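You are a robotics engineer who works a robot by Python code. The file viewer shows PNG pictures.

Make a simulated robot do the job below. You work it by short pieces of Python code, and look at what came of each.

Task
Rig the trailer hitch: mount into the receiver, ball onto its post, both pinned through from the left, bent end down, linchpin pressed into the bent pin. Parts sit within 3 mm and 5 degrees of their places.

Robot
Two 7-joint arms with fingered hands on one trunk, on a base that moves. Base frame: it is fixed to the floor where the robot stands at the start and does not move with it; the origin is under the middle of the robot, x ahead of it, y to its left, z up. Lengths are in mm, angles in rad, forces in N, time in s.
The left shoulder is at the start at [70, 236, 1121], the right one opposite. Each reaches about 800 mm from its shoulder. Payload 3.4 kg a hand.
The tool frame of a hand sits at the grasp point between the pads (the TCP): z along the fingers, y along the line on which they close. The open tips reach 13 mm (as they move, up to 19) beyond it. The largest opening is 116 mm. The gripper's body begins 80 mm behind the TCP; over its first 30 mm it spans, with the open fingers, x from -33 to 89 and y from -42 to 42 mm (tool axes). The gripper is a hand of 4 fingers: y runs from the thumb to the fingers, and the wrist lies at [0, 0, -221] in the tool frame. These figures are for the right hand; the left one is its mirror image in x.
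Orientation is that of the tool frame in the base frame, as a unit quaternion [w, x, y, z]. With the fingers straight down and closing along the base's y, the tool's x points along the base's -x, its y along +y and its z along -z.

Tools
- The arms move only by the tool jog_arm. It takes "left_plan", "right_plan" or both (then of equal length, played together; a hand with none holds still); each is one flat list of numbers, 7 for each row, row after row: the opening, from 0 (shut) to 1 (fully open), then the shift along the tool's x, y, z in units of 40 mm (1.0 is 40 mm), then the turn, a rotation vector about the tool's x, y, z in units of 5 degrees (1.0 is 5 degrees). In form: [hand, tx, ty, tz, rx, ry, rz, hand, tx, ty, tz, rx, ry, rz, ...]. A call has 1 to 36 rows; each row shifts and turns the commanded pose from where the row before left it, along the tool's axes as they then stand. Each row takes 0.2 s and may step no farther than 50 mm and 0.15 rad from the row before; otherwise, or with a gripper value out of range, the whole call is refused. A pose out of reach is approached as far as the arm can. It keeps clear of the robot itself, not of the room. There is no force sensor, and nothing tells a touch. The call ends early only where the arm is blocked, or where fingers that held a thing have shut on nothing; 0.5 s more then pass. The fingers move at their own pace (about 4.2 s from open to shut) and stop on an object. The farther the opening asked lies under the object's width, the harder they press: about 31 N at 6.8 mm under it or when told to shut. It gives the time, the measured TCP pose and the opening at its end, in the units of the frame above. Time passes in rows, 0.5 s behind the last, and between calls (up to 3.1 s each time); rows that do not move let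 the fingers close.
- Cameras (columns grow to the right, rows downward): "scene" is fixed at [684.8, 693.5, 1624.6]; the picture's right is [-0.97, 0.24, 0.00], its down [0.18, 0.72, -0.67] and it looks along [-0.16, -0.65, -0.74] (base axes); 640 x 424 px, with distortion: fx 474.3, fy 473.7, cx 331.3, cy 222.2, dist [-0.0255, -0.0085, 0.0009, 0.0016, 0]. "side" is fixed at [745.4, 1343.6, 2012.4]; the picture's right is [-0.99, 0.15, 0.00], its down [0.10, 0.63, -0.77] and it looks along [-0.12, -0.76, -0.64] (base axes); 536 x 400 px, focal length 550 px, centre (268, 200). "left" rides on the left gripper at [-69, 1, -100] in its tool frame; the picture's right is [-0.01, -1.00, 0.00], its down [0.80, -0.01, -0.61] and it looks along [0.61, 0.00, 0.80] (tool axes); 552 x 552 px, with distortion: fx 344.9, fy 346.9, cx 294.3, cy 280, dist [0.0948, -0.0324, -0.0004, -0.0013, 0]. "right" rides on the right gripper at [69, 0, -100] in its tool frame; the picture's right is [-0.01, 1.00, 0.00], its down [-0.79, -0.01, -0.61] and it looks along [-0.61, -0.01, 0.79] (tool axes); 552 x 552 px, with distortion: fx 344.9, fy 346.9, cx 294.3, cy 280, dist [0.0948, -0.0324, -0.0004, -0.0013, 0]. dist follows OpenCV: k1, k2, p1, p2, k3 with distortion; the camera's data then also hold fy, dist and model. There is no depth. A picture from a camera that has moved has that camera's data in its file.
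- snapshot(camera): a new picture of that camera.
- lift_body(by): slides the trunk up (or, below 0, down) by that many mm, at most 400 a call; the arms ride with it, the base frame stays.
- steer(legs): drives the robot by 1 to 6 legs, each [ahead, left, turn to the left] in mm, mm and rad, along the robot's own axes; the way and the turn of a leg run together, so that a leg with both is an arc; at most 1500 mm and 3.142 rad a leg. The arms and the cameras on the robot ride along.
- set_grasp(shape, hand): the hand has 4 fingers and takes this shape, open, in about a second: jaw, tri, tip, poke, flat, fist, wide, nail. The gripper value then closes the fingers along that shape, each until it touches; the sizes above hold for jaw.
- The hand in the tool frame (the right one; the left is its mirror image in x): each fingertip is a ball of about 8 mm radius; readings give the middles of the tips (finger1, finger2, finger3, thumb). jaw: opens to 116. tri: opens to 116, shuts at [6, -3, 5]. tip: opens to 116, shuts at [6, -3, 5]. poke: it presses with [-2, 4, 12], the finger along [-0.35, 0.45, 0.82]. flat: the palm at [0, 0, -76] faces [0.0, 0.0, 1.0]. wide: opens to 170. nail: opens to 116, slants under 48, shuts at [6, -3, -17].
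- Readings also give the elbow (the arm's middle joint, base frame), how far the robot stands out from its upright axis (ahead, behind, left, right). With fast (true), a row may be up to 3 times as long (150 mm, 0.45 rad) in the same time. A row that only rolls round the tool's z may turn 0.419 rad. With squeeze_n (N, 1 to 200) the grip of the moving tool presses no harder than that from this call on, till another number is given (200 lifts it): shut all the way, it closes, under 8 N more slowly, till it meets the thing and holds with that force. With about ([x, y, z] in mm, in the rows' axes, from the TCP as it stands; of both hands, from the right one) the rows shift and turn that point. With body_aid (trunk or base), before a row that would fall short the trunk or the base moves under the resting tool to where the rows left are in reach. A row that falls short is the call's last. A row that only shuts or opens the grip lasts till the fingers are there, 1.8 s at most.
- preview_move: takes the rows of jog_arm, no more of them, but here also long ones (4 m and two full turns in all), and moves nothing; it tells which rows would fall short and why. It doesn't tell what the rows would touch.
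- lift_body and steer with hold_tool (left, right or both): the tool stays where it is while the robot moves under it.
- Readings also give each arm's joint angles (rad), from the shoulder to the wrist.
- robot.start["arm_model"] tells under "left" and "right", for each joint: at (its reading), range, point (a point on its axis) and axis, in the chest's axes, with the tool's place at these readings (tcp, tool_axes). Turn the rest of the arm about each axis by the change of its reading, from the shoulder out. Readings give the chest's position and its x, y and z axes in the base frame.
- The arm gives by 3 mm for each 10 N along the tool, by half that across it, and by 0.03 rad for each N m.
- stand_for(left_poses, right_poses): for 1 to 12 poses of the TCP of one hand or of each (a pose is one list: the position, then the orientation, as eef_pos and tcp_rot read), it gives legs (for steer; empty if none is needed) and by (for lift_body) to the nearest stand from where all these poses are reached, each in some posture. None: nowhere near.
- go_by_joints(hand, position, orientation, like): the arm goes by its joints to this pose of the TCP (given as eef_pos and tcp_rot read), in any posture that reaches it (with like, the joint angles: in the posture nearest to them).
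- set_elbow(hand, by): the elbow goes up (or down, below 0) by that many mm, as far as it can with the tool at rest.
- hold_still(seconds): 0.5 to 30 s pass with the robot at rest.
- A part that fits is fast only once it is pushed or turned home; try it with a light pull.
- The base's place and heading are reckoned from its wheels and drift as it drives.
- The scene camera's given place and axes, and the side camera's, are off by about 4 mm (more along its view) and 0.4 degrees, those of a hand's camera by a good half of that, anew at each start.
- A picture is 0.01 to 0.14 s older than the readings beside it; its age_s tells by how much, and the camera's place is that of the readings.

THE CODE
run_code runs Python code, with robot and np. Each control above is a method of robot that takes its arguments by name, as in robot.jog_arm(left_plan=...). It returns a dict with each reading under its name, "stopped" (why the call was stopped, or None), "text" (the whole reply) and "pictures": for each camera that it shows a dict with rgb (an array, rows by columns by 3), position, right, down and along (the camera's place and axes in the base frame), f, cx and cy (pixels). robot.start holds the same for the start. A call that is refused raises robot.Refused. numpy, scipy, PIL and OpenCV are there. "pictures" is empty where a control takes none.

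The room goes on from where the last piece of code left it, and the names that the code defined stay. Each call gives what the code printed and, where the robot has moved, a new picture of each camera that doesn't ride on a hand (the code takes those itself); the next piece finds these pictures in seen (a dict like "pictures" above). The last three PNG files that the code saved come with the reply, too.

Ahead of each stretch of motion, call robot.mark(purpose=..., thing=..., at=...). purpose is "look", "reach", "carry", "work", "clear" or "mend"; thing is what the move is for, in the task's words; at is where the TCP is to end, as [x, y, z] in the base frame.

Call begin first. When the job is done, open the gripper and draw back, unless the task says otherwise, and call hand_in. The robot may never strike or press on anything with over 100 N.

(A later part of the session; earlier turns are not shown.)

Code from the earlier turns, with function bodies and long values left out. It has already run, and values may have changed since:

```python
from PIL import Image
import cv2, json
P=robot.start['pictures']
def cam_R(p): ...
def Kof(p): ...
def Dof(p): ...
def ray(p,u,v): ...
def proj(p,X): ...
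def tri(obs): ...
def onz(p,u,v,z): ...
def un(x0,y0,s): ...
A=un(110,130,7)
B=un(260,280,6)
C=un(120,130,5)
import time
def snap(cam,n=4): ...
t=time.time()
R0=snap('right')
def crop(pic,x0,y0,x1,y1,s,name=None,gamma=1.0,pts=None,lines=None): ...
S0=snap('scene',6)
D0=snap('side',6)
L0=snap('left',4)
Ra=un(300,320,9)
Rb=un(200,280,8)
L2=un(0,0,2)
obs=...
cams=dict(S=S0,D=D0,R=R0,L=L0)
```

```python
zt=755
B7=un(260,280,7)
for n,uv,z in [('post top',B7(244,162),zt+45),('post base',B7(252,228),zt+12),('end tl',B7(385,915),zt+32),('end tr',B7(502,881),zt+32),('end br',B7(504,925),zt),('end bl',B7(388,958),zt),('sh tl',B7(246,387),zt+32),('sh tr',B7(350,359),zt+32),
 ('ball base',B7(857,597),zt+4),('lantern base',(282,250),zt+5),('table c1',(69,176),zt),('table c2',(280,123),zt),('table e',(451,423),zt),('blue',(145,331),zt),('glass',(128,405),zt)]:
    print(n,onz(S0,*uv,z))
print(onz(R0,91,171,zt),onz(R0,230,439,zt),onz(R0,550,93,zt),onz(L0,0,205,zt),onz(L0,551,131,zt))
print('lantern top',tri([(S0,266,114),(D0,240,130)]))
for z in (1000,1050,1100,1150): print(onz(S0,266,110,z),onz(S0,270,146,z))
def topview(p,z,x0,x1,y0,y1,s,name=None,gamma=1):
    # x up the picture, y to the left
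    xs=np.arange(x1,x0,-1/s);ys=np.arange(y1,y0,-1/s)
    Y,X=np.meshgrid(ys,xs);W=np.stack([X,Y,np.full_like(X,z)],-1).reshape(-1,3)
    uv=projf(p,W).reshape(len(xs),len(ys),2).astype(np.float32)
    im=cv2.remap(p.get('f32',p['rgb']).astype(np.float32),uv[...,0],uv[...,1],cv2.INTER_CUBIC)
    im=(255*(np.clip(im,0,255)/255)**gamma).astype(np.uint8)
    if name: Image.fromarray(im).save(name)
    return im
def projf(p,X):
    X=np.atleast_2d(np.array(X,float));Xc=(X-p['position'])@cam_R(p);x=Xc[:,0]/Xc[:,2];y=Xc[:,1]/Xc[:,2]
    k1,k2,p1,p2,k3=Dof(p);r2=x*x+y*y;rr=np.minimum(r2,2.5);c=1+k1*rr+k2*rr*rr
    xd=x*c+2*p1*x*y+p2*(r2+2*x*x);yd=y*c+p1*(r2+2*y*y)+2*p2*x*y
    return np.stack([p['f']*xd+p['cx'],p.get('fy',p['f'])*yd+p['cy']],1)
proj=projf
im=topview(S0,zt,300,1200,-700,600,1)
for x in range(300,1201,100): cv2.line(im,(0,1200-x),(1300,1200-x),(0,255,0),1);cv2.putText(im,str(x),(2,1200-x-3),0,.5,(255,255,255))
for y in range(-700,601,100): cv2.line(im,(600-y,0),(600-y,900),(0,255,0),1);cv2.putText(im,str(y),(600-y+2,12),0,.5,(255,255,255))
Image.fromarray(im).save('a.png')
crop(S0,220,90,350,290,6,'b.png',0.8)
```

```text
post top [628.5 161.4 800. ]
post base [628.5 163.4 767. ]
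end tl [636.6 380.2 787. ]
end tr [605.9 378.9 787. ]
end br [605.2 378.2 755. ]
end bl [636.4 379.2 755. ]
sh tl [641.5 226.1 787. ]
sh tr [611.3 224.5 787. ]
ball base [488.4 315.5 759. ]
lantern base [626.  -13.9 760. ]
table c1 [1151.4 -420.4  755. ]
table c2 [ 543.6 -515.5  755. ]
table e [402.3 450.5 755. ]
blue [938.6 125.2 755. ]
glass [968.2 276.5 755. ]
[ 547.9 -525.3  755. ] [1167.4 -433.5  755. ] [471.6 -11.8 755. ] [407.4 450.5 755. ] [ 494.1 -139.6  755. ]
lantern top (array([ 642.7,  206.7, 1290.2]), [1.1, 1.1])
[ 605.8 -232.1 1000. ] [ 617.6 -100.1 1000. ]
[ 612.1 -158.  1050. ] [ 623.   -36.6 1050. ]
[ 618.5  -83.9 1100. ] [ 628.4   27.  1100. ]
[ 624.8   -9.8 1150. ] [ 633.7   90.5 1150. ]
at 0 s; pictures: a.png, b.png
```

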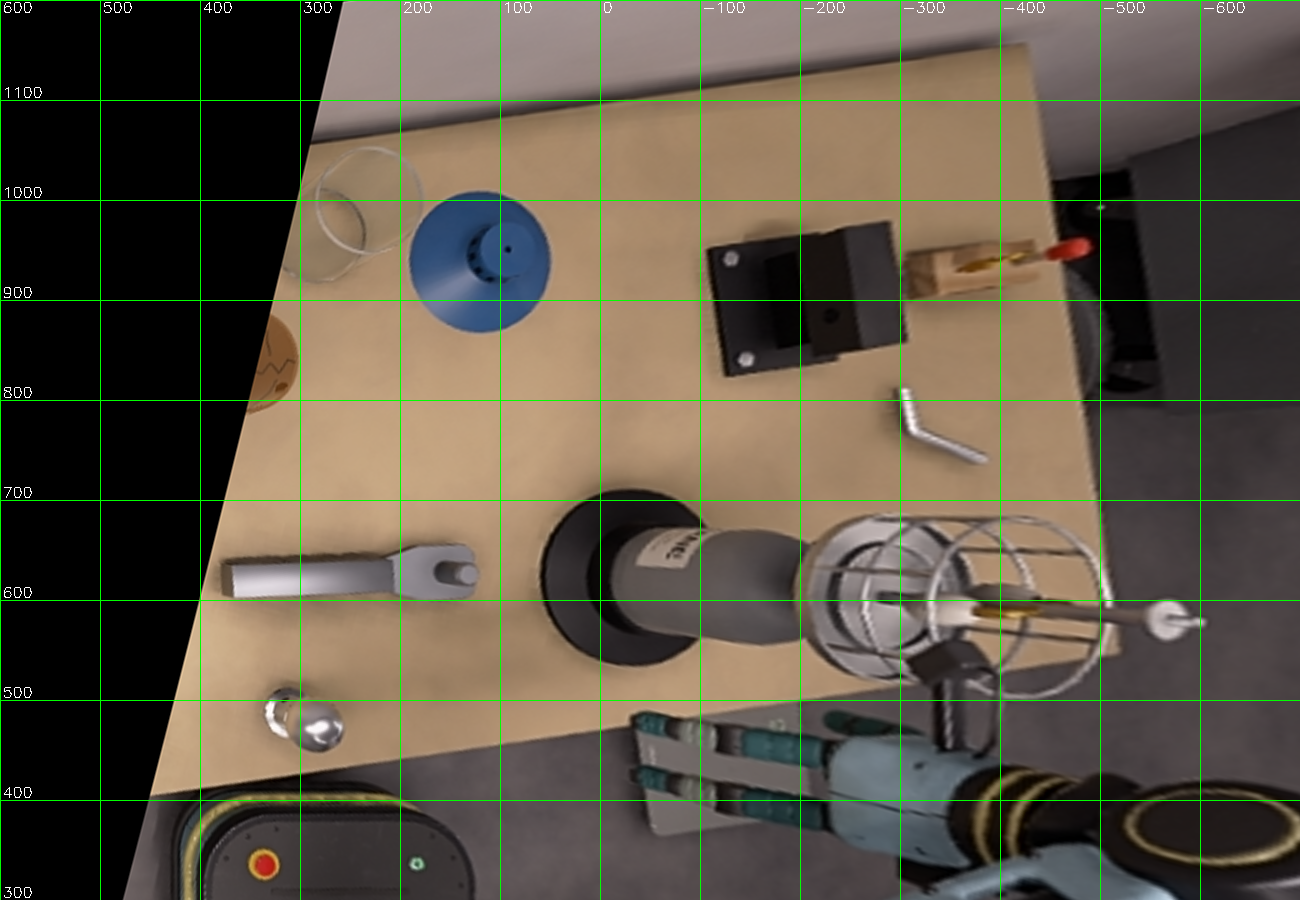

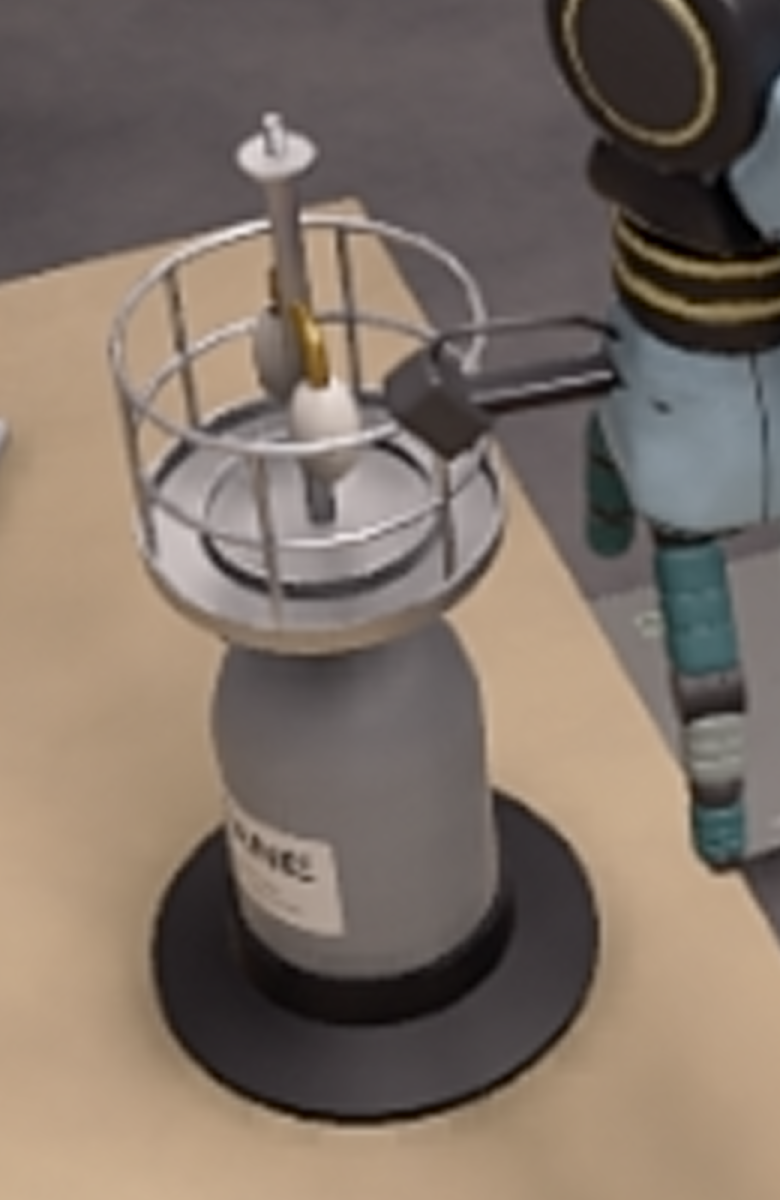

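```python
th=np.radians(8.6);O=np.array([838,-180,0.])
def Rz(a): return np.array([[np.cos(a),-np.sin(a),0],[np.sin(a),np.cos(a),0],[0,0,1]])
def Rx(a): return np.array([[1,0,0],[0,np.cos(a),-np.sin(a)],[0,np.sin(a),np.cos(a)]])
def Ry(a): return np.array([[np.cos(a),0,np.sin(a)],[0,1,0],[-np.sin(a),0,np.cos(a)]])
toT=lambda p:(Rz(-th)@(np.array(p,float)-O)).round(1)
frT=lambda p:(Rz(th)@np.array(p,float)+O)
for n,p,uv,z in [('leg foot a',R0,(220,86),0),('leg foot b',R0,(231,85),0),('leg foot c',R0,(238,105),0),('scale',D0,(315,200),20),('scale',D0,(332,235),20),('bench leg',D0,(505,337),0),('bench corner',D0,(489,172),760),('tablecorner',R0,(91,171),755)]:
    X=onz(p,*uv,z);print(n,X,toT(X))
crop(R0,80,60,300,200,5,'a.png',0.6)
crop(L0,240,150,430,330,5,'b.png',0.7)
crop(S0,380,200,640,424,4,'c.png',0.7)
for z in (200,250,300):
    print(z,onz(L0,261,220,z),onz(L0,411,220,z),onz(L0,335,168,z))
print(tri([(L0,293,216),(S0,459,358)]))
```

```text
leg foot a [ 573.9 -499.4    0. ] [-308.9 -276.3    0. ]
leg foot b [ 571.3 -466.9    0. ] [-306.6 -243.8    0. ]
leg foot c [ 622.7 -452.5    0. ] [-253.6 -237.2    0. ]
scale [ 119.9 -994.5   20. ] [-831.8 -698.    20. ]
scale [  93.6 -697.5   20. ] [-813.4 -400.4   20. ]
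bench leg [-511.2   35.7    0. ] [-1301.8   415.      0. ]
bench corner [-338.7 -190.2  760. ] [-1165.    165.9   760. ]
tablecorner [ 547.9 -525.3  755. ] [-338.5 -298.   755. ]
200 [104.5 215.2 200. ] [ 107.6 -231.7  200. ] [261.2   6.5 200. ]
250 [130.7 209.9 250. ] [ 133.7 -212.9  250. ] [279.   12.5 250. ]
300 [156.9 204.7 300. ] [ 159.7 -194.2  300. ] [296.8  18.5 300. ]
(array([123.7, 118.5, 217.3]), [3.5, 3.5])
at 0 s; pictures: a.png, b.png, c.png
```

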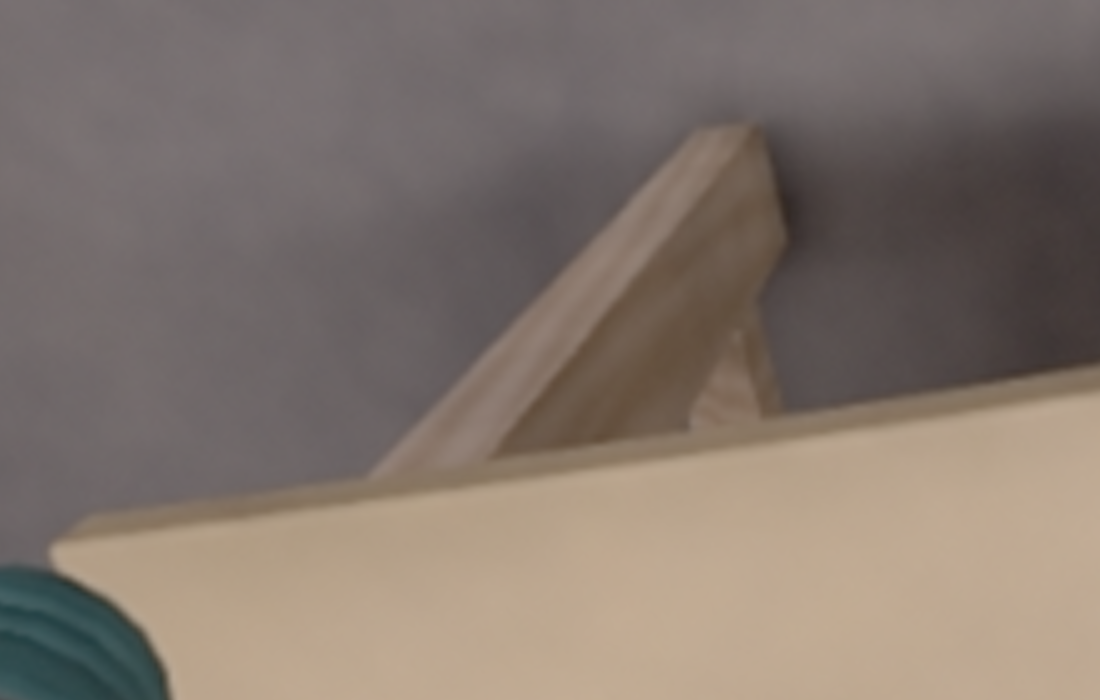

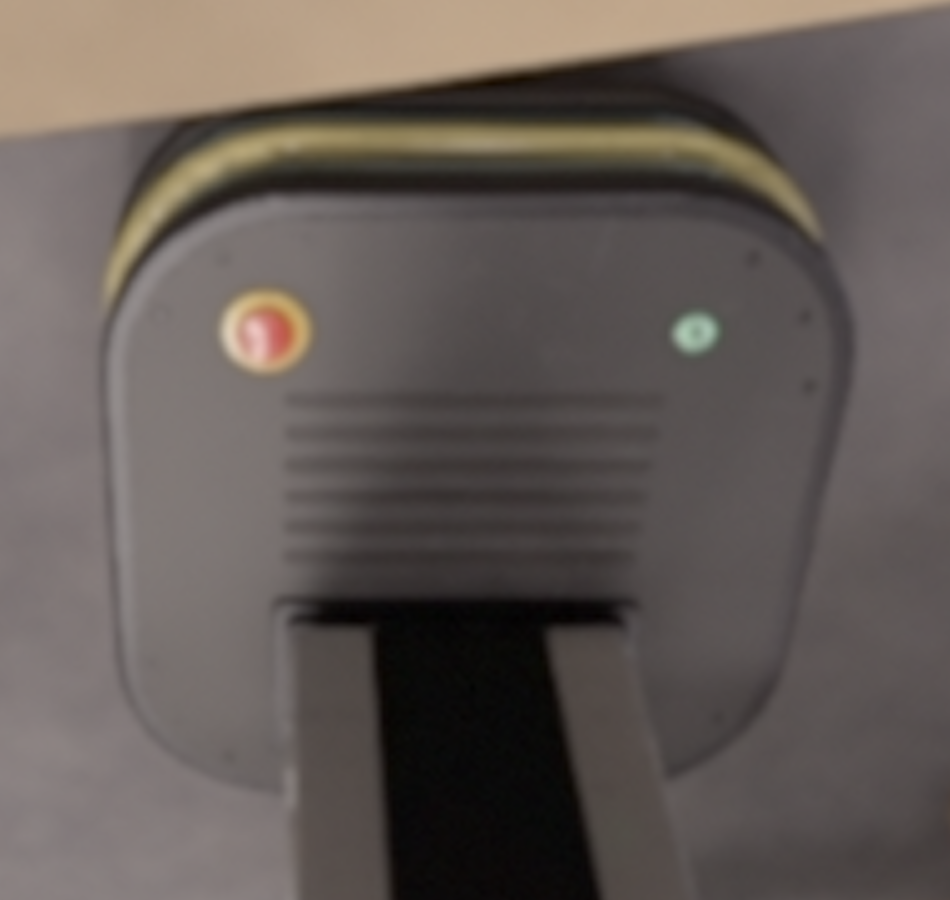

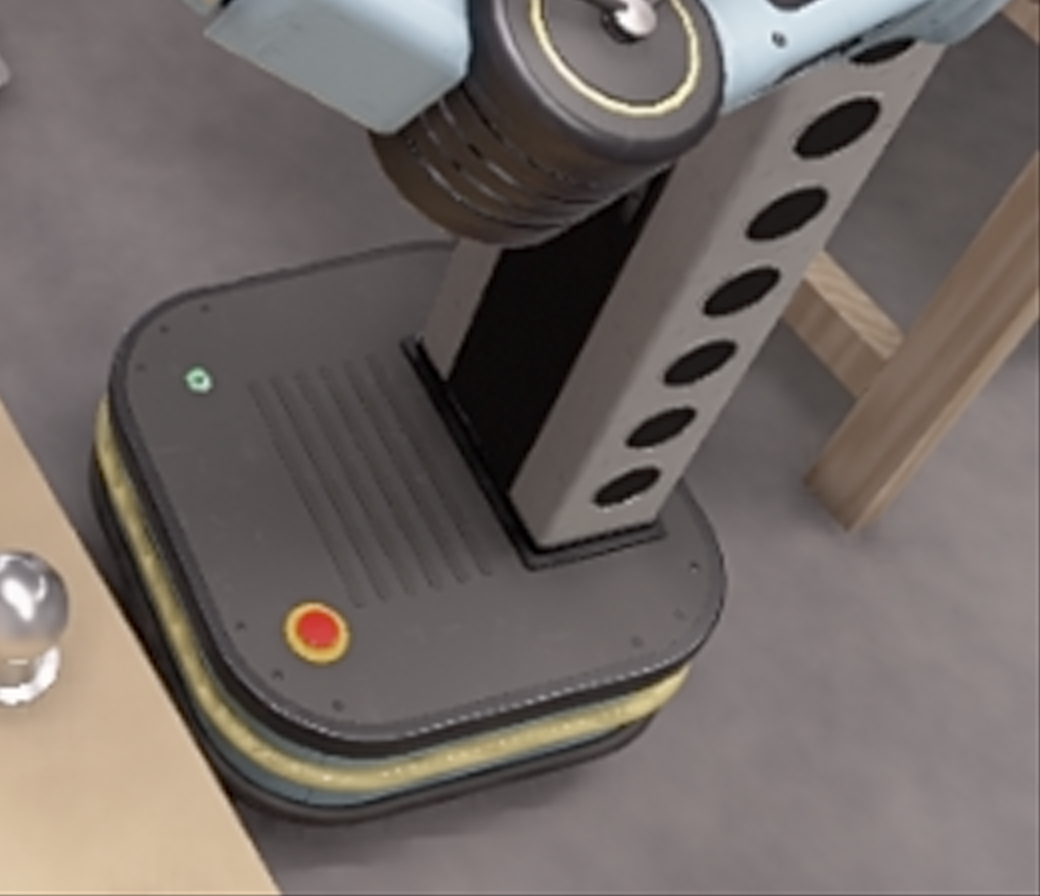

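```python
from scipy.spatial.transform import Rotation as Ro, Slerp
from scipy.optimize import least_squares
AM=robot.start['arm_model']
def q2R(q): return Ro.from_quat([q[1],q[2],q[3],q[0]]).as_matrix()
def R2q(R): x=Ro.from_matrix(R).as_quat(); return [float(x[3]),float(x[0]),float(x[1]),float(x[2])]
def rv(v): return Ro.from_rotvec(v).as_matrix()
def lg(R): return Ro.from_matrix(R).as_rotvec()
def fk(h,q):
    m=AM[h];R=np.eye(3);t=np.zeros(3);pts=[]
    for i in range(7):
        p=np.array(m['point'][i]);a=np.array(m['axis'][i]);a=a/np.linalg.norm(a)
        pts.append(R@p+t);Ri=rv(a*(q[i]-m['at'][i]));t=t+R@(p-Ri@p);R=R@Ri
    return R@np.array(m['tcp'])+t,R@np.array(m['tool_axes']).T,np.array(pts)
def ik(h,p,R,q0,w=0.02,qpref=None):
    lo,hi=np.array(AM[h]['range']).T;q0=np.clip(q0,lo+1e-3,hi-1e-3);qp=q0 if qpref is None else qpref
    def f(q):
        P_,R_,pts=fk(h,q);return np.r_[(P_-p)/100,lg(R.T@R_)*2,w*(q-qp)[:4]]
    s=least_squares(f,q0,bounds=(lo,hi));P_,R_,pts=fk(h,s.x)
    return s.x,np.linalg.norm(P_-p),np.degrees(np.linalg.norm(lg(R.T@R_))),pts
rad=np.radians
def down(az): # fingers down, tool x at azimuth az (deg)
    x=np.array([np.cos(rad(az)),np.sin(rad(az)),0]);z=np.array([0,0,-1.]);return np.stack([x,np.cross(z,x),z],1)
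def frame(x,z):
    z=np.array(z,float);z/=np.linalg.norm(z);x=np.array(x,float);x=x-z*(x@z);x/=np.linalg.norm(x);return np.stack([x,np.cross(z,x),z],1)
qR0=np.array(AM['right']['at'])
posesT={'mount pre':([-140,0,835],down(180),2.3),'mount in':([-40,0,835],down(180),2.3),'ball':([-135,0,930],down(270),.8),
'bent pick':([-75,-115,768],down(45),-1.5),'bent pre':([40,120,833],down(65),-2),'bent in':([40,45,833],down(65),-2),
'bent turn':([28,50,805],Rx(rad(-20))@down(90),-2.3),
'red pick':([63,-220,820],frame([0,0,1],[np.cos(rad(15)),0,-np.sin(rad(15))]),-1.5),
'red pre':([-135,90,842],Ry(rad(30))@Rx(rad(-15))@down(90),-2.3),
'lin pick':([63,-170,800],down(270),.8),'lin put':([28,-35,880],down(270),.8)}
def evalstand(c,hd,zc=1122,poses=posesT):
    Rc=Rz(rad(hd));pc=np.array([c[0],c[1],zc])
    for n,(p,R,j7) in poses.items():
        q0=np.array([1.2,.6,-1.0,1.3,-1.4,1.7,j7])
        q,e,er,pts=ik('right',Rc.T@(np.array(p)-pc),Rc.T@R,q0)
        print(f'{n:10s} e={e:.1f},{er:.1f} q={q.round(2)} elbow={(Rc@pts[3]+pc).round(0)} wrist={(Rc@pts[5]+pc).round(0)}')
np.set_printoptions(suppress=True,linewidth=200)
evalstand((-545,50),20)
print(toT([624,-20,0]))
```

```text
mount pre  e=0.0,0.0 q=[ 0.69  0.89 -0.87  2.22 -2.01  1.83  3.  ] elbow=[-207. -290.  990.] wrist=[-140.    0. 1056.]
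mount in   e=0.0,0.0 q=[ 1.    0.88 -1.08  1.84 -1.9   1.69  2.77] elbow=[-175. -272. 1030.] wrist=[ -40.    0. 1056.]
ball       e=0.0,0.0 q=[ 1.1   0.95 -0.97  2.23 -1.66  1.9   1.53] elbow=[-174. -287. 1056.] wrist=[-135.    0. 1151.]
bent pick  e=0.0,0.0 q=[ 0.87  1.3  -1.24  2.03 -1.88  1.34 -1.28] elbow=[-237. -361. 1066.] wrist=[ -75. -115.  989.]
bent pre   e=0.0,0.0 q=[ 1.17  0.33 -1.09  1.1  -2.07  1.69 -1.7 ] elbow=[-144. -122. 1031.] wrist=[  40.  120. 1054.]
bent in    e=0.0,0.0 q=[ 1.1   0.58 -1.06  1.35 -2.    1.7  -1.72] elbow=[-148. -193. 1027.] wrist=[  40.   45. 1054.]
bent turn  e=0.0,0.0 q=[ 1.1   0.31 -1.12  1.1  -2.28  1.91 -2.15] elbow=[-151. -121. 1014.] wrist=[  28.  126. 1013.]
red pick   e=45.4,14.3 q=[ 2.22  2.22 -2.57  2.11 -2.86  0.39 -0.69] elbow=[-425. -398. 1010.] wrist=[-150. -285.  947.]
red pre    e=0.0,0.0 q=[ 1.17  0.38 -1.29  1.35 -1.52  2.01 -1.84] elbow=[-145. -134. 1027.] wrist=[ -28.  147. 1027.]
lin pick   e=0.0,0.0 q=[ 0.98  1.09 -1.07  1.41 -1.82  1.5   0.61] elbow=[-200. -321. 1051.] wrist=[  63. -170. 1021.]
lin put    e=0.0,0.0 q=[ 1.1   0.86 -0.99  1.59 -1.87  1.78  0.96] elbow=[-165. -265. 1047.] wrist=[  28.  -35. 1101.]
[-187.7  190.2    0. ]
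at 0 s; pictures: none, as the robot has not moved
```

```python
for c,hd in [((-590,40),10),((-580,90),10)]:
    print(c,hd);evalstand(c,hd)
Rc=Rz(rad(10));pc=np.array([-580,90,1122])
p,R,_=posesT['red pick']
for j5,j6,j7 in [(-1.4,1,-1.5),(-2.5,.5,0),(-2.5,.5,2),(0,-.5,0),(0,-.5,2),(0,-.5,-2),(-1.5,.5,2.5)]:
    q,e,er,pts=ik('right',Rc.T@(np.array(p)-pc),Rc.T@R,np.array([.6,.6,-.8,1.8,j5,j6,j7]));print(q.round(2),e.round(1),er.round(1),(Rc@pts[3]+pc).round())
```

```text
(-590, 40) 10
mount pre  e=0.0,0.0 q=[ 1.02  0.62 -1.15  1.85 -1.97  1.76  2.84] elbow=[-253. -279. 1009.] wrist=[-140.    0. 1056.]
mount in   e=0.0,0.0 q=[ 1.11  0.45 -1.1   1.37 -2.03  1.73  2.53] elbow=[-233. -233. 1022.] wrist=[ -40.    0. 1056.]
ball       e=0.0,0.0 q=[ 1.18  0.58 -1.03  1.85 -1.81  1.96  1.31] elbow=[-235. -267. 1044.] wrist=[-135.    0. 1151.]
bent pick  e=0.0,0.0 q=[ 0.93  0.84 -1.14  1.65 -1.98  1.53 -1.46] elbow=[-285. -335. 1013.] wrist=[ -75. -115.  989.]
bent pre   e=12.6,3.9 q=[ 1.38 -0.25 -1.01  0.2  -2.2   1.44 -2.11] elbow=[-246.  -45. 1090.] wrist=[  16.  106. 1055.]
bent in    e=0.1,0.0 q=[ 1.32 -0.01 -1.05  0.49 -2.14  1.58 -2.1 ] elbow=[-224. -107. 1068.] wrist=[  40.   45. 1054.]
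bent turn  e=11.8,3.7 q=[ 1.31 -0.27 -1.02  0.2  -2.51  1.59 -2.52] elbow=[-251.  -42. 1072.] wrist=[   6.  112. 1017.]
red pick   e=0.0,0.0 q=[ 0.01 -0.02  0.31  1.75 -2.86  0.47 -1.88] elbow=[-452. -179.  849.] wrist=[-151. -220.  877.]
red pre    e=0.1,0.0 q=[ 1.33 -0.14 -1.42  0.59 -1.62  2.01 -2.28] elbow=[-238.  -70. 1064.] wrist=[ -28.  147. 1027.]
lin pick   e=0.0,0.0 q=[ 1.17  0.51 -1.03  0.77 -2.05  1.55  0.35] elbow=[-231. -250. 1040.] wrist=[  63. -170. 1021.]
lin put    e=0.0,0.0 q=[ 1.26  0.36 -1.03  1.02 -2.04  1.76  0.7 ] elbow=[-218. -209. 1057.] wrist=[  28.  -35. 1101.]
(-580, 90) 10
mount pre  e=0.0,0.0 q=[ 0.99  0.81 -1.12  1.99 -1.93  1.73  2.81] elbow=[-264. -276. 1019.] wrist=[-140.    0. 1056.]
mount in   e=0.0,0.0 q=[ 1.07  0.62 -1.08  1.52 -1.98  1.72  2.52] elbow=[-238. -229. 1022.] wrist=[ -40.    0. 1056.]
ball       e=0.0,0.0 q=[ 1.14  0.76 -0.99  1.99 -1.76  1.94  1.27] elbow=[-246. -264. 1048.] wrist=[-135.    0. 1151.]
bent pick  e=0.0,0.0 q=[ 0.91  1.01 -1.15  1.72 -1.92  1.47 -1.52] elbow=[-297. -319. 1029.] wrist=[ -75. -115.  989.]
bent pre   e=0.1,0.0 q=[ 1.32 -0.07 -1.05  0.45 -2.15  1.57 -2.07] elbow=[-219.  -41. 1071.] wrist=[  40.  120. 1054.]
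bent in    e=0.0,0.0 q=[ 1.22  0.25 -1.07  0.88 -2.09  1.65 -2.02] elbow=[-210. -129. 1044.] wrist=[  40.   45. 1054.]
bent turn  e=0.1,0.0 q=[ 1.24 -0.06 -1.08  0.5  -2.45  1.73 -2.49] elbow=[-224.  -43. 1048.] wrist=[  28.  126. 1013.]
red pick   e=0.0,0.0 q=[-0.1   0.3   0.22  1.75 -2.86  0.4  -1.53] elbow=[-455. -216.  862.] wrist=[-151. -220.  877.]
red pre    e=0.0,0.0 q=[ 1.3   0.15 -1.43  1.01 -1.54  2.01 -2.13] elbow=[-210.  -96. 1053.] wrist=[ -28.  147. 1027.]
lin pick   e=0.0,0.0 q=[ 1.13  0.65 -1.02  0.87 -2.01  1.55  0.3 ] elbow=[-234. -236. 1039.] wrist=[  63. -170. 1021.]
lin put    e=0.0,0.0 q=[ 1.21  0.53 -1.01  1.18 -2.    1.78  0.69] elbow=[-219. -206. 1050.] wrist=[  28.  -35. 1101.]
[-0.1   0.3   0.22  1.75 -2.86  0.4  -1.53] 0.0 0.0 [-455. -216.  862.]
[-0.1   0.3   0.22  1.75 -2.86  0.4  -1.53] 0.0 0.0 [-455. -216.  862.]
[-0.1   0.3   0.22  1.75 -2.86  0.4  -1.53] 0.0 0.0 [-455. -216.  862.]
[-0.09  0.91 -0.26  1.75 -0.48 -0.47  3.  ] 0.0 0.0 [-424. -336.  947.]
[-0.09  0.91 -0.26  1.75 -0.48 -0.47  3.  ] 0.0 0.0 [-424. -336.  947.]
[ 0.32  1.22 -0.89  1.75 -0.62 -0.65 -2.75] 0.0 0.0 [-378. -366. 1019.]
[-0.09  0.91 -0.26  1.75 -0.48 -0.47  3.  ] 0.0 0.0 [-424. -336.  947.]
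at 0 s; pictures: none, as the robot has not moved
```

```python
ST={k:v for k,v in robot.start.items() if k not in('pictures',)}
GR={'left':1.0,'right':1.0}
LOG=[]
def upd(r,show=True):
    for k,v in r.items():
        if k!='pictures': ST[k]=v
    LOG.append({k:v for k,v in r.items() if k!='pictures'})
    if show:
        print('stopped:',r['stopped'],'| t',ST['time'],'R',ST['right_eef_pos'],ST['right_tcp_rot'],'w',ST['right_gripper_width'],'q',ST['right_joint angles'],'elb',ST['right_elbow'],'base',ST['robot x, y, heading'],'chest',ST['chest position'])
    return r
def pose(h='right'): return np.array(ST[h+'_eef_pos'],float),q2R(ST[h+'_tcp_rot'])
def path(p0,R0,wps,v=35,w=0.12,n=None,blend=0.0):
    # wps: list of (p,R); returns sampled poses with eased timing
    ps=[p0]+[np.array(a[0],float) for a in wps];Rs=[R0]+[a[1] for a in wps]
    d=[max(np.linalg.norm(ps[i+1]-ps[i])/v,np.linalg.norm(lg(Rs[i].T@Rs[i+1]))/w,1e-3) for i in range(len(wps))]
    s=np.r_[0,np.cumsum(d)];tot=s[-1]
    if n is None: n=int(np.ceil(tot))+(2 if tot>3 else 1 if tot>1 else 0)
    wt=np.ones(n)
    if n>=5: wt[[0,-1]]=.35;wt[[1,-2]]=.75
    elif n>=3: wt[[0,-1]]=.6
    u=np.cumsum(wt)/wt.sum()*tot;u[-1]=tot
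    sl=Slerp(s,Ro.from_matrix(np.array(Rs)));ps=np.array(ps)
    at=lambda x:np.stack([np.interp(x,s,ps[:,k]) for k in range(3)],-1)
    out=[]
    for x in u:
        b=min(blend,x,tot-x);xs=np.linspace(x-b,x+b,9)
        out.append((at(xs).mean(0),sl(np.clip(xs,0,tot)).mean().as_matrix()))
    return out
def rows_of(p0,R0,samples,g):
    rows=[];p,R=p0,R0
    gs=np.broadcast_to(g,len(samples))
    for (p1,R1),gi in zip(samples,gs):
        rows.append([float(gi),*(R.T@(p1-p)/40),*(np.degrees(lg(R.T@R1))/5)]);p,R=p1,R1
    return np.array(rows)
def plan(h,wps,g=None,**kw):
    p0,R0=pose(h);g=GR[h] if g is None else g
    return rows_of(p0,R0,path(p0,R0,wps,**kw),g)
flat=lambda rows:[float(x) for x in np.array(rows).ravel()]
def jog(right=None,left=None,**kw):
    a={}
    if right is not None: a['right_plan']=flat(right)
    if left is not None: a['left_plan']=flat(left)
    r=robot.jog_arm(**a,**kw)
    if right is not None: GR['right']=float(np.array(right)[-1][0])
    if left is not None: GR['left']=float(np.array(left)[-1][0])
    return upd(r)
def prev(right=None,left=None):
    a={}
    if right is not None: a['right_plan']=flat(right)
    if left is not None: a['left_plan']=flat(left)
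    r=robot.preview_move(**a);print(r['text']);return r
def leg_to(x,y,hd):
    bx,by,bh=ST['robot x, y, heading'];d=Rz(-bh)[:2,:2]@np.array([x-bx,y-by]);t=hd-bh
    if abs(t)>1e-4:
        V=np.array([[np.sin(t),-(1-np.cos(t))],[1-np.cos(t),np.sin(t)]])/t;d=np.linalg.solve(V,d)
    return [float(d[0]),float(d[1]),float(t)]
pl=plan('left',[([300,320,1034],down(180))],n=11);pr=plan('right',[([385,-270,965],down(180))],n=11)
r=prev(pr,pl);print({k:v for k,v in r.items() if k!='text'})
```

```text
every row is in reach
left fingertips at the last pose, as now bent (base frame): [[318.0, 387.0, 1029.0], [280.0, 387.0, 1029.0], [280.0, 255.0, 1029.0], [318.0, 255.0, 1029.0]]
right fingertips at the last pose, as now bent (base frame): [[366.0, -203.0, 961.0], [404.0, -203.0, 961.0], [404.0, -335.0, 962.0], [366.0, -335.0, 962.0]]
{'stopped': None, 'every row is in reach': '', 'left fingertips at the last pose, as now bent (base frame)': [[318.0, 387.0, 1029.0], [280.0, 387.0, 1029.0], [280.0, 255.0, 1029.0], [318.0, 255.0, 1029.0]], 'right fingertips at the last pose, as now bent (base frame)': [[366.0, -203.0, 961.0], [404.0, -203.0, 961.0], [404.0, -335.0, 962.0], [366.0, -335.0, 962.0]], 'pictures': {}}
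at 0 s; pictures: scene, side
```

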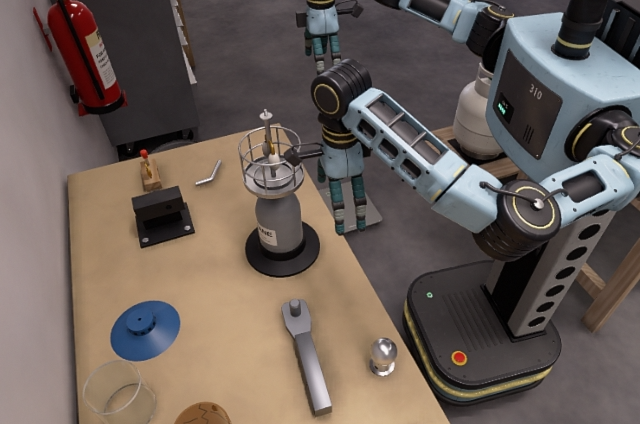

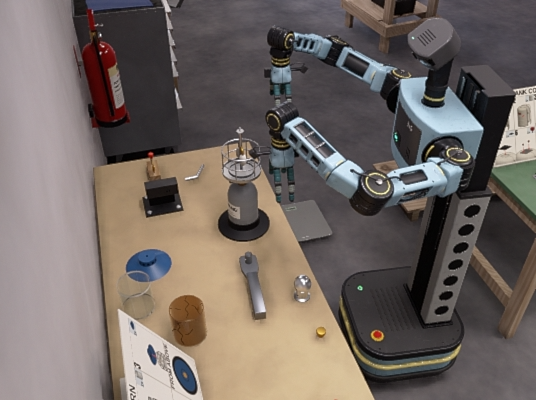

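```python
robot.mark(purpose='reach',thing='mount',at=[624,258,775])
jog(pr,pl)
print(ST['left_eef_pos'],ST['left_elbow'],ST['stands out'])
PICS={}
def look(name,cam='right',n=4):
    p=snap(cam,n);p['st']=dict(ST);PICS[name]=p;return p
R0['st']={k:v for k,v in robot.start.items() if k!='pictures'};PICS['R0']=R0
R1=look('R1');crop(R1,0,0,552,552,2,'a.png',0.8)
```

```text
stopped: None | t 3.5 R [383.8, -268.9, 967.6] [-0.001, 0.0, 1.0, 0.001] w 115.8 q [1.703, 1.269, -1.482, 2.168, -1.415, 1.726, 2.484] elb [174.2, -488.5, 1135.6] base [0.7, -0.5, 0.002] chest [2.3, -0.2, 1121.0]
[300.4, 320.7, 1033.6] [91.9, 508.9, 1136.8] [434.0, 263.0, 575.0, 554.0]
at 4 s; pictures: scene, side, a.png
```

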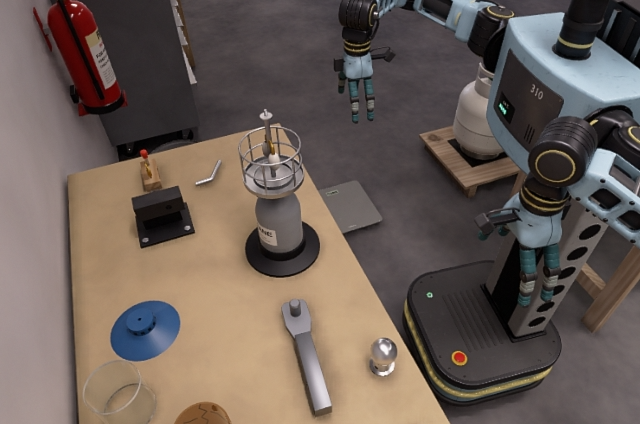

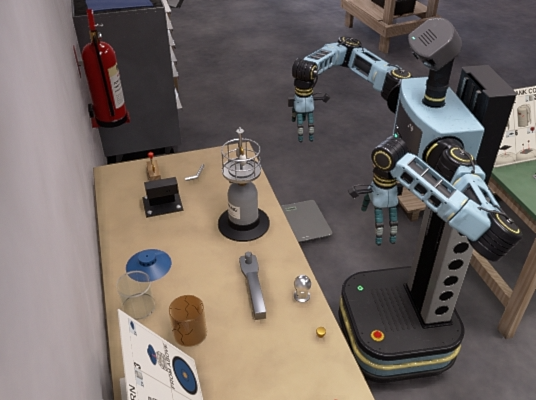

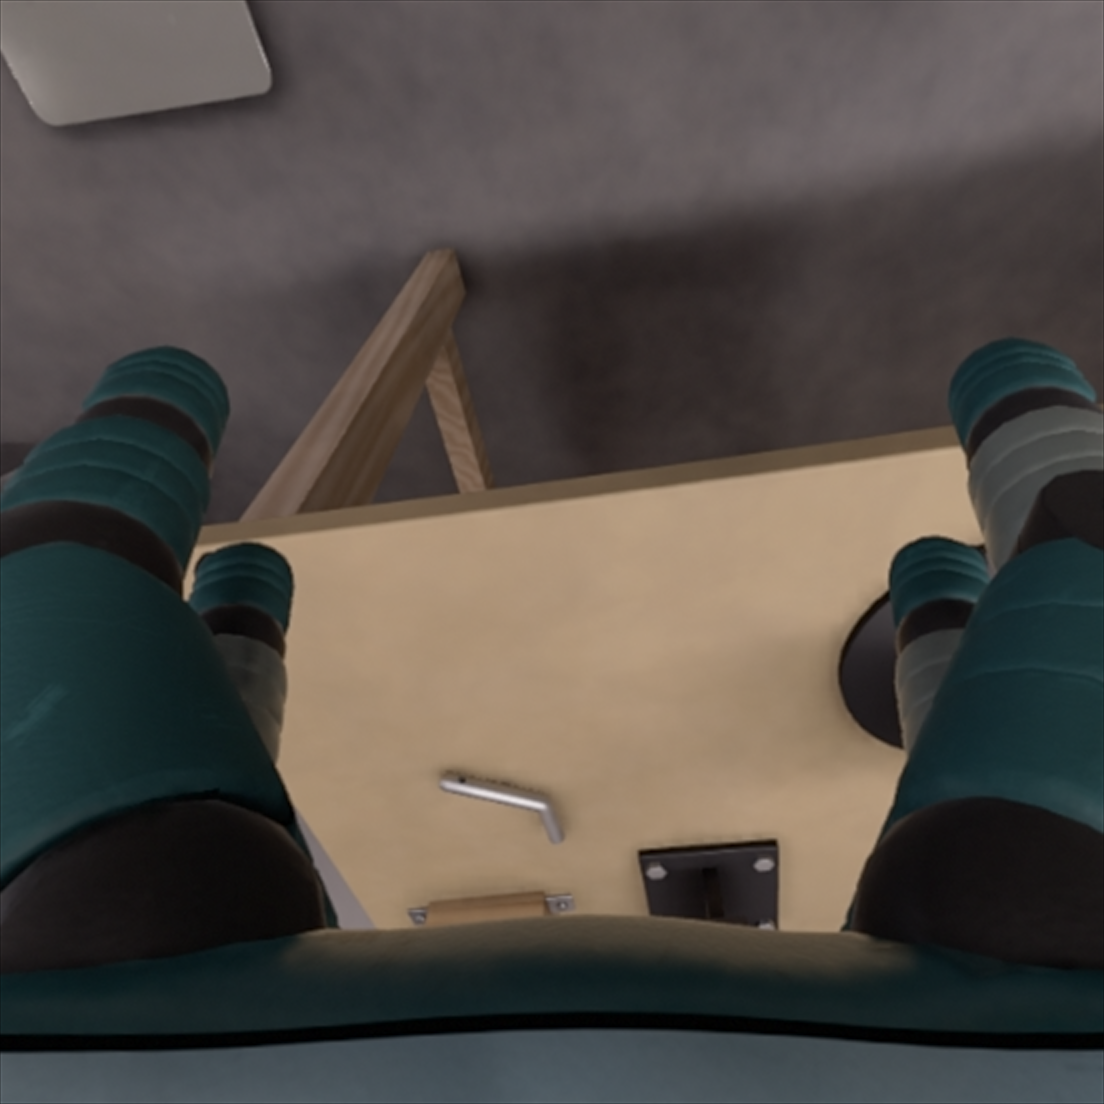

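```python
L1=look('L1','left',1);crop(L1,0,0,552,552,1.5,'a.png',0.8);print(leg_to(30,383,rad(18.6)))
```

```text
[91.66064296547466, 375.25852399370297, 0.3226312408709453]
at 4 s; pictures: a.png
```

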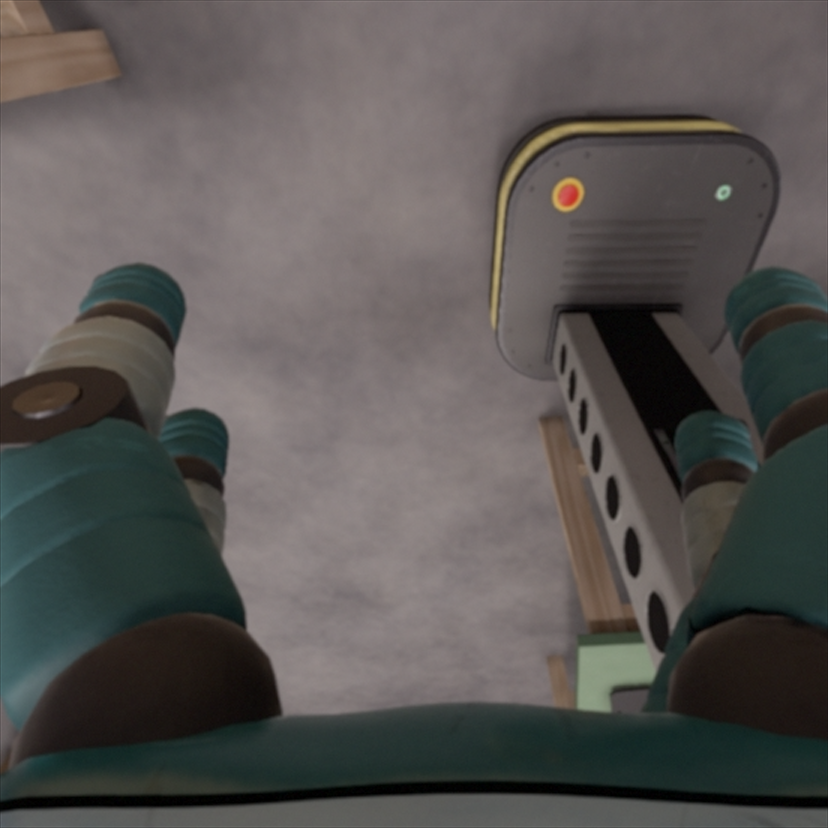

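```python
print(onz(L1,80,50,0),onz(L1,386,423,760))
upd(robot.steer(legs=[leg_to(30,383,rad(18.6))]))
A1=look('A1');crop(A1,0,0,552,552,2,'a.png',0.8)
```

```text
[259.5 887.2   0. ] [-261.   137.6  760. ]
stopped: None | t 6.4 R [481.6, 254.0, 967.6] [-0.001, -0.161, 0.987, 0.001] w 115.8 q [1.703, 1.269, -1.482, 2.166, -1.415, 1.726, 2.484] elb [358.5, -22.3, 1136.9] base [30.9, 386.6, 0.326] chest [33.8, 386.9, 1120.9]
at 6 s; pictures: scene, side, a.png
```

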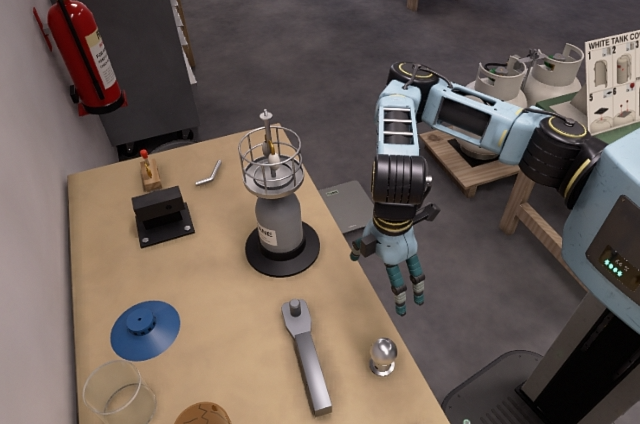

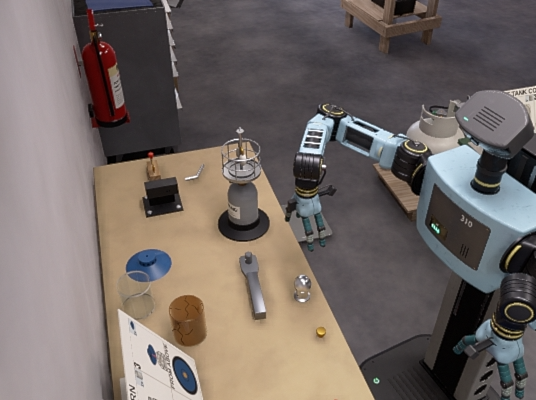

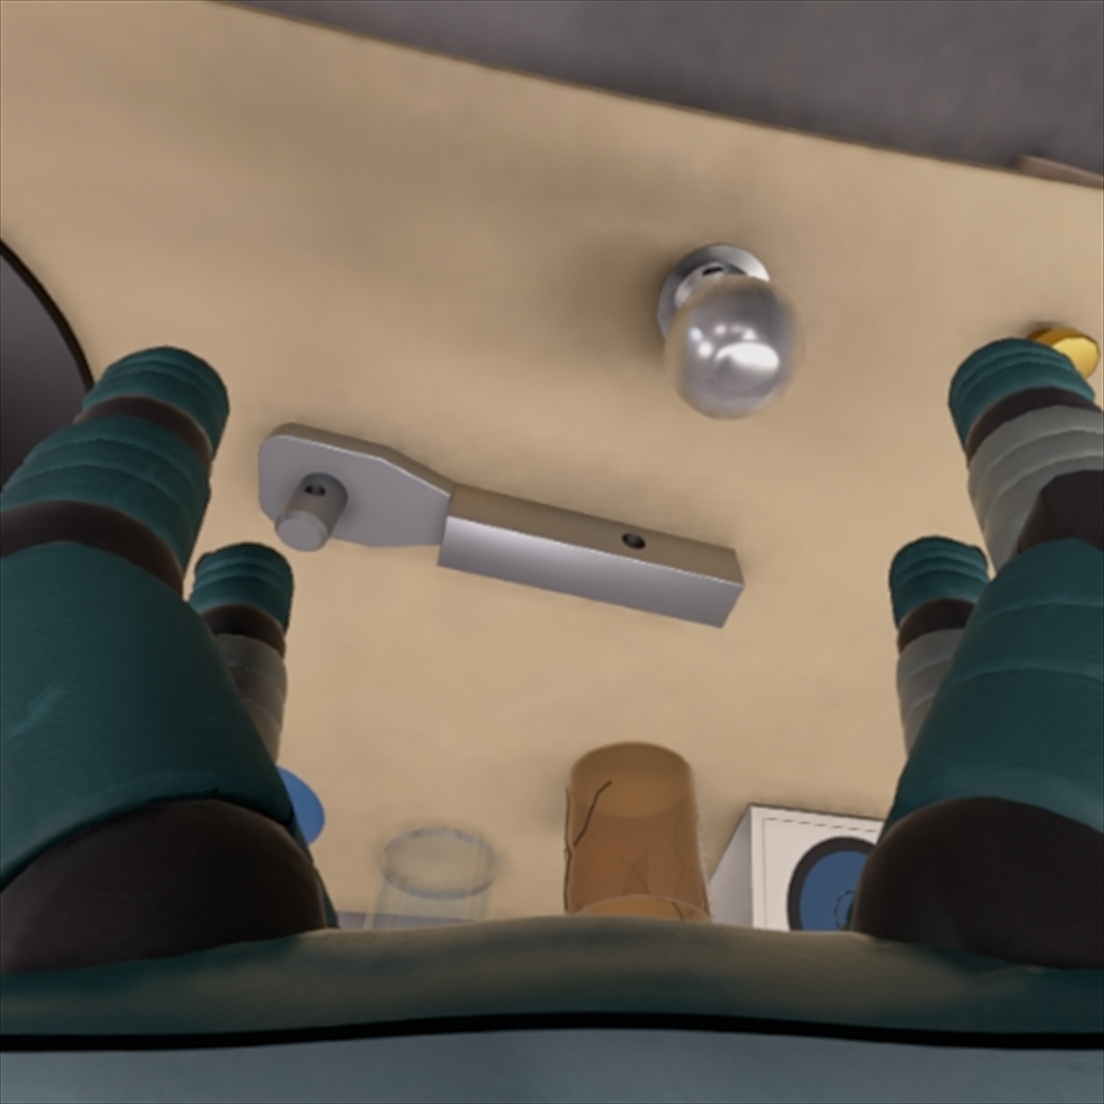

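```python
crop(A1,210,230,390,325,7,'a.png',0.8);crop(A1,120,200,240,290,10,'b.png',0.8);crop(A1,315,110,415,220,10,'c.png',0.8)
```

```text
at 6 s; pictures: a.png, b.png, c.png
```

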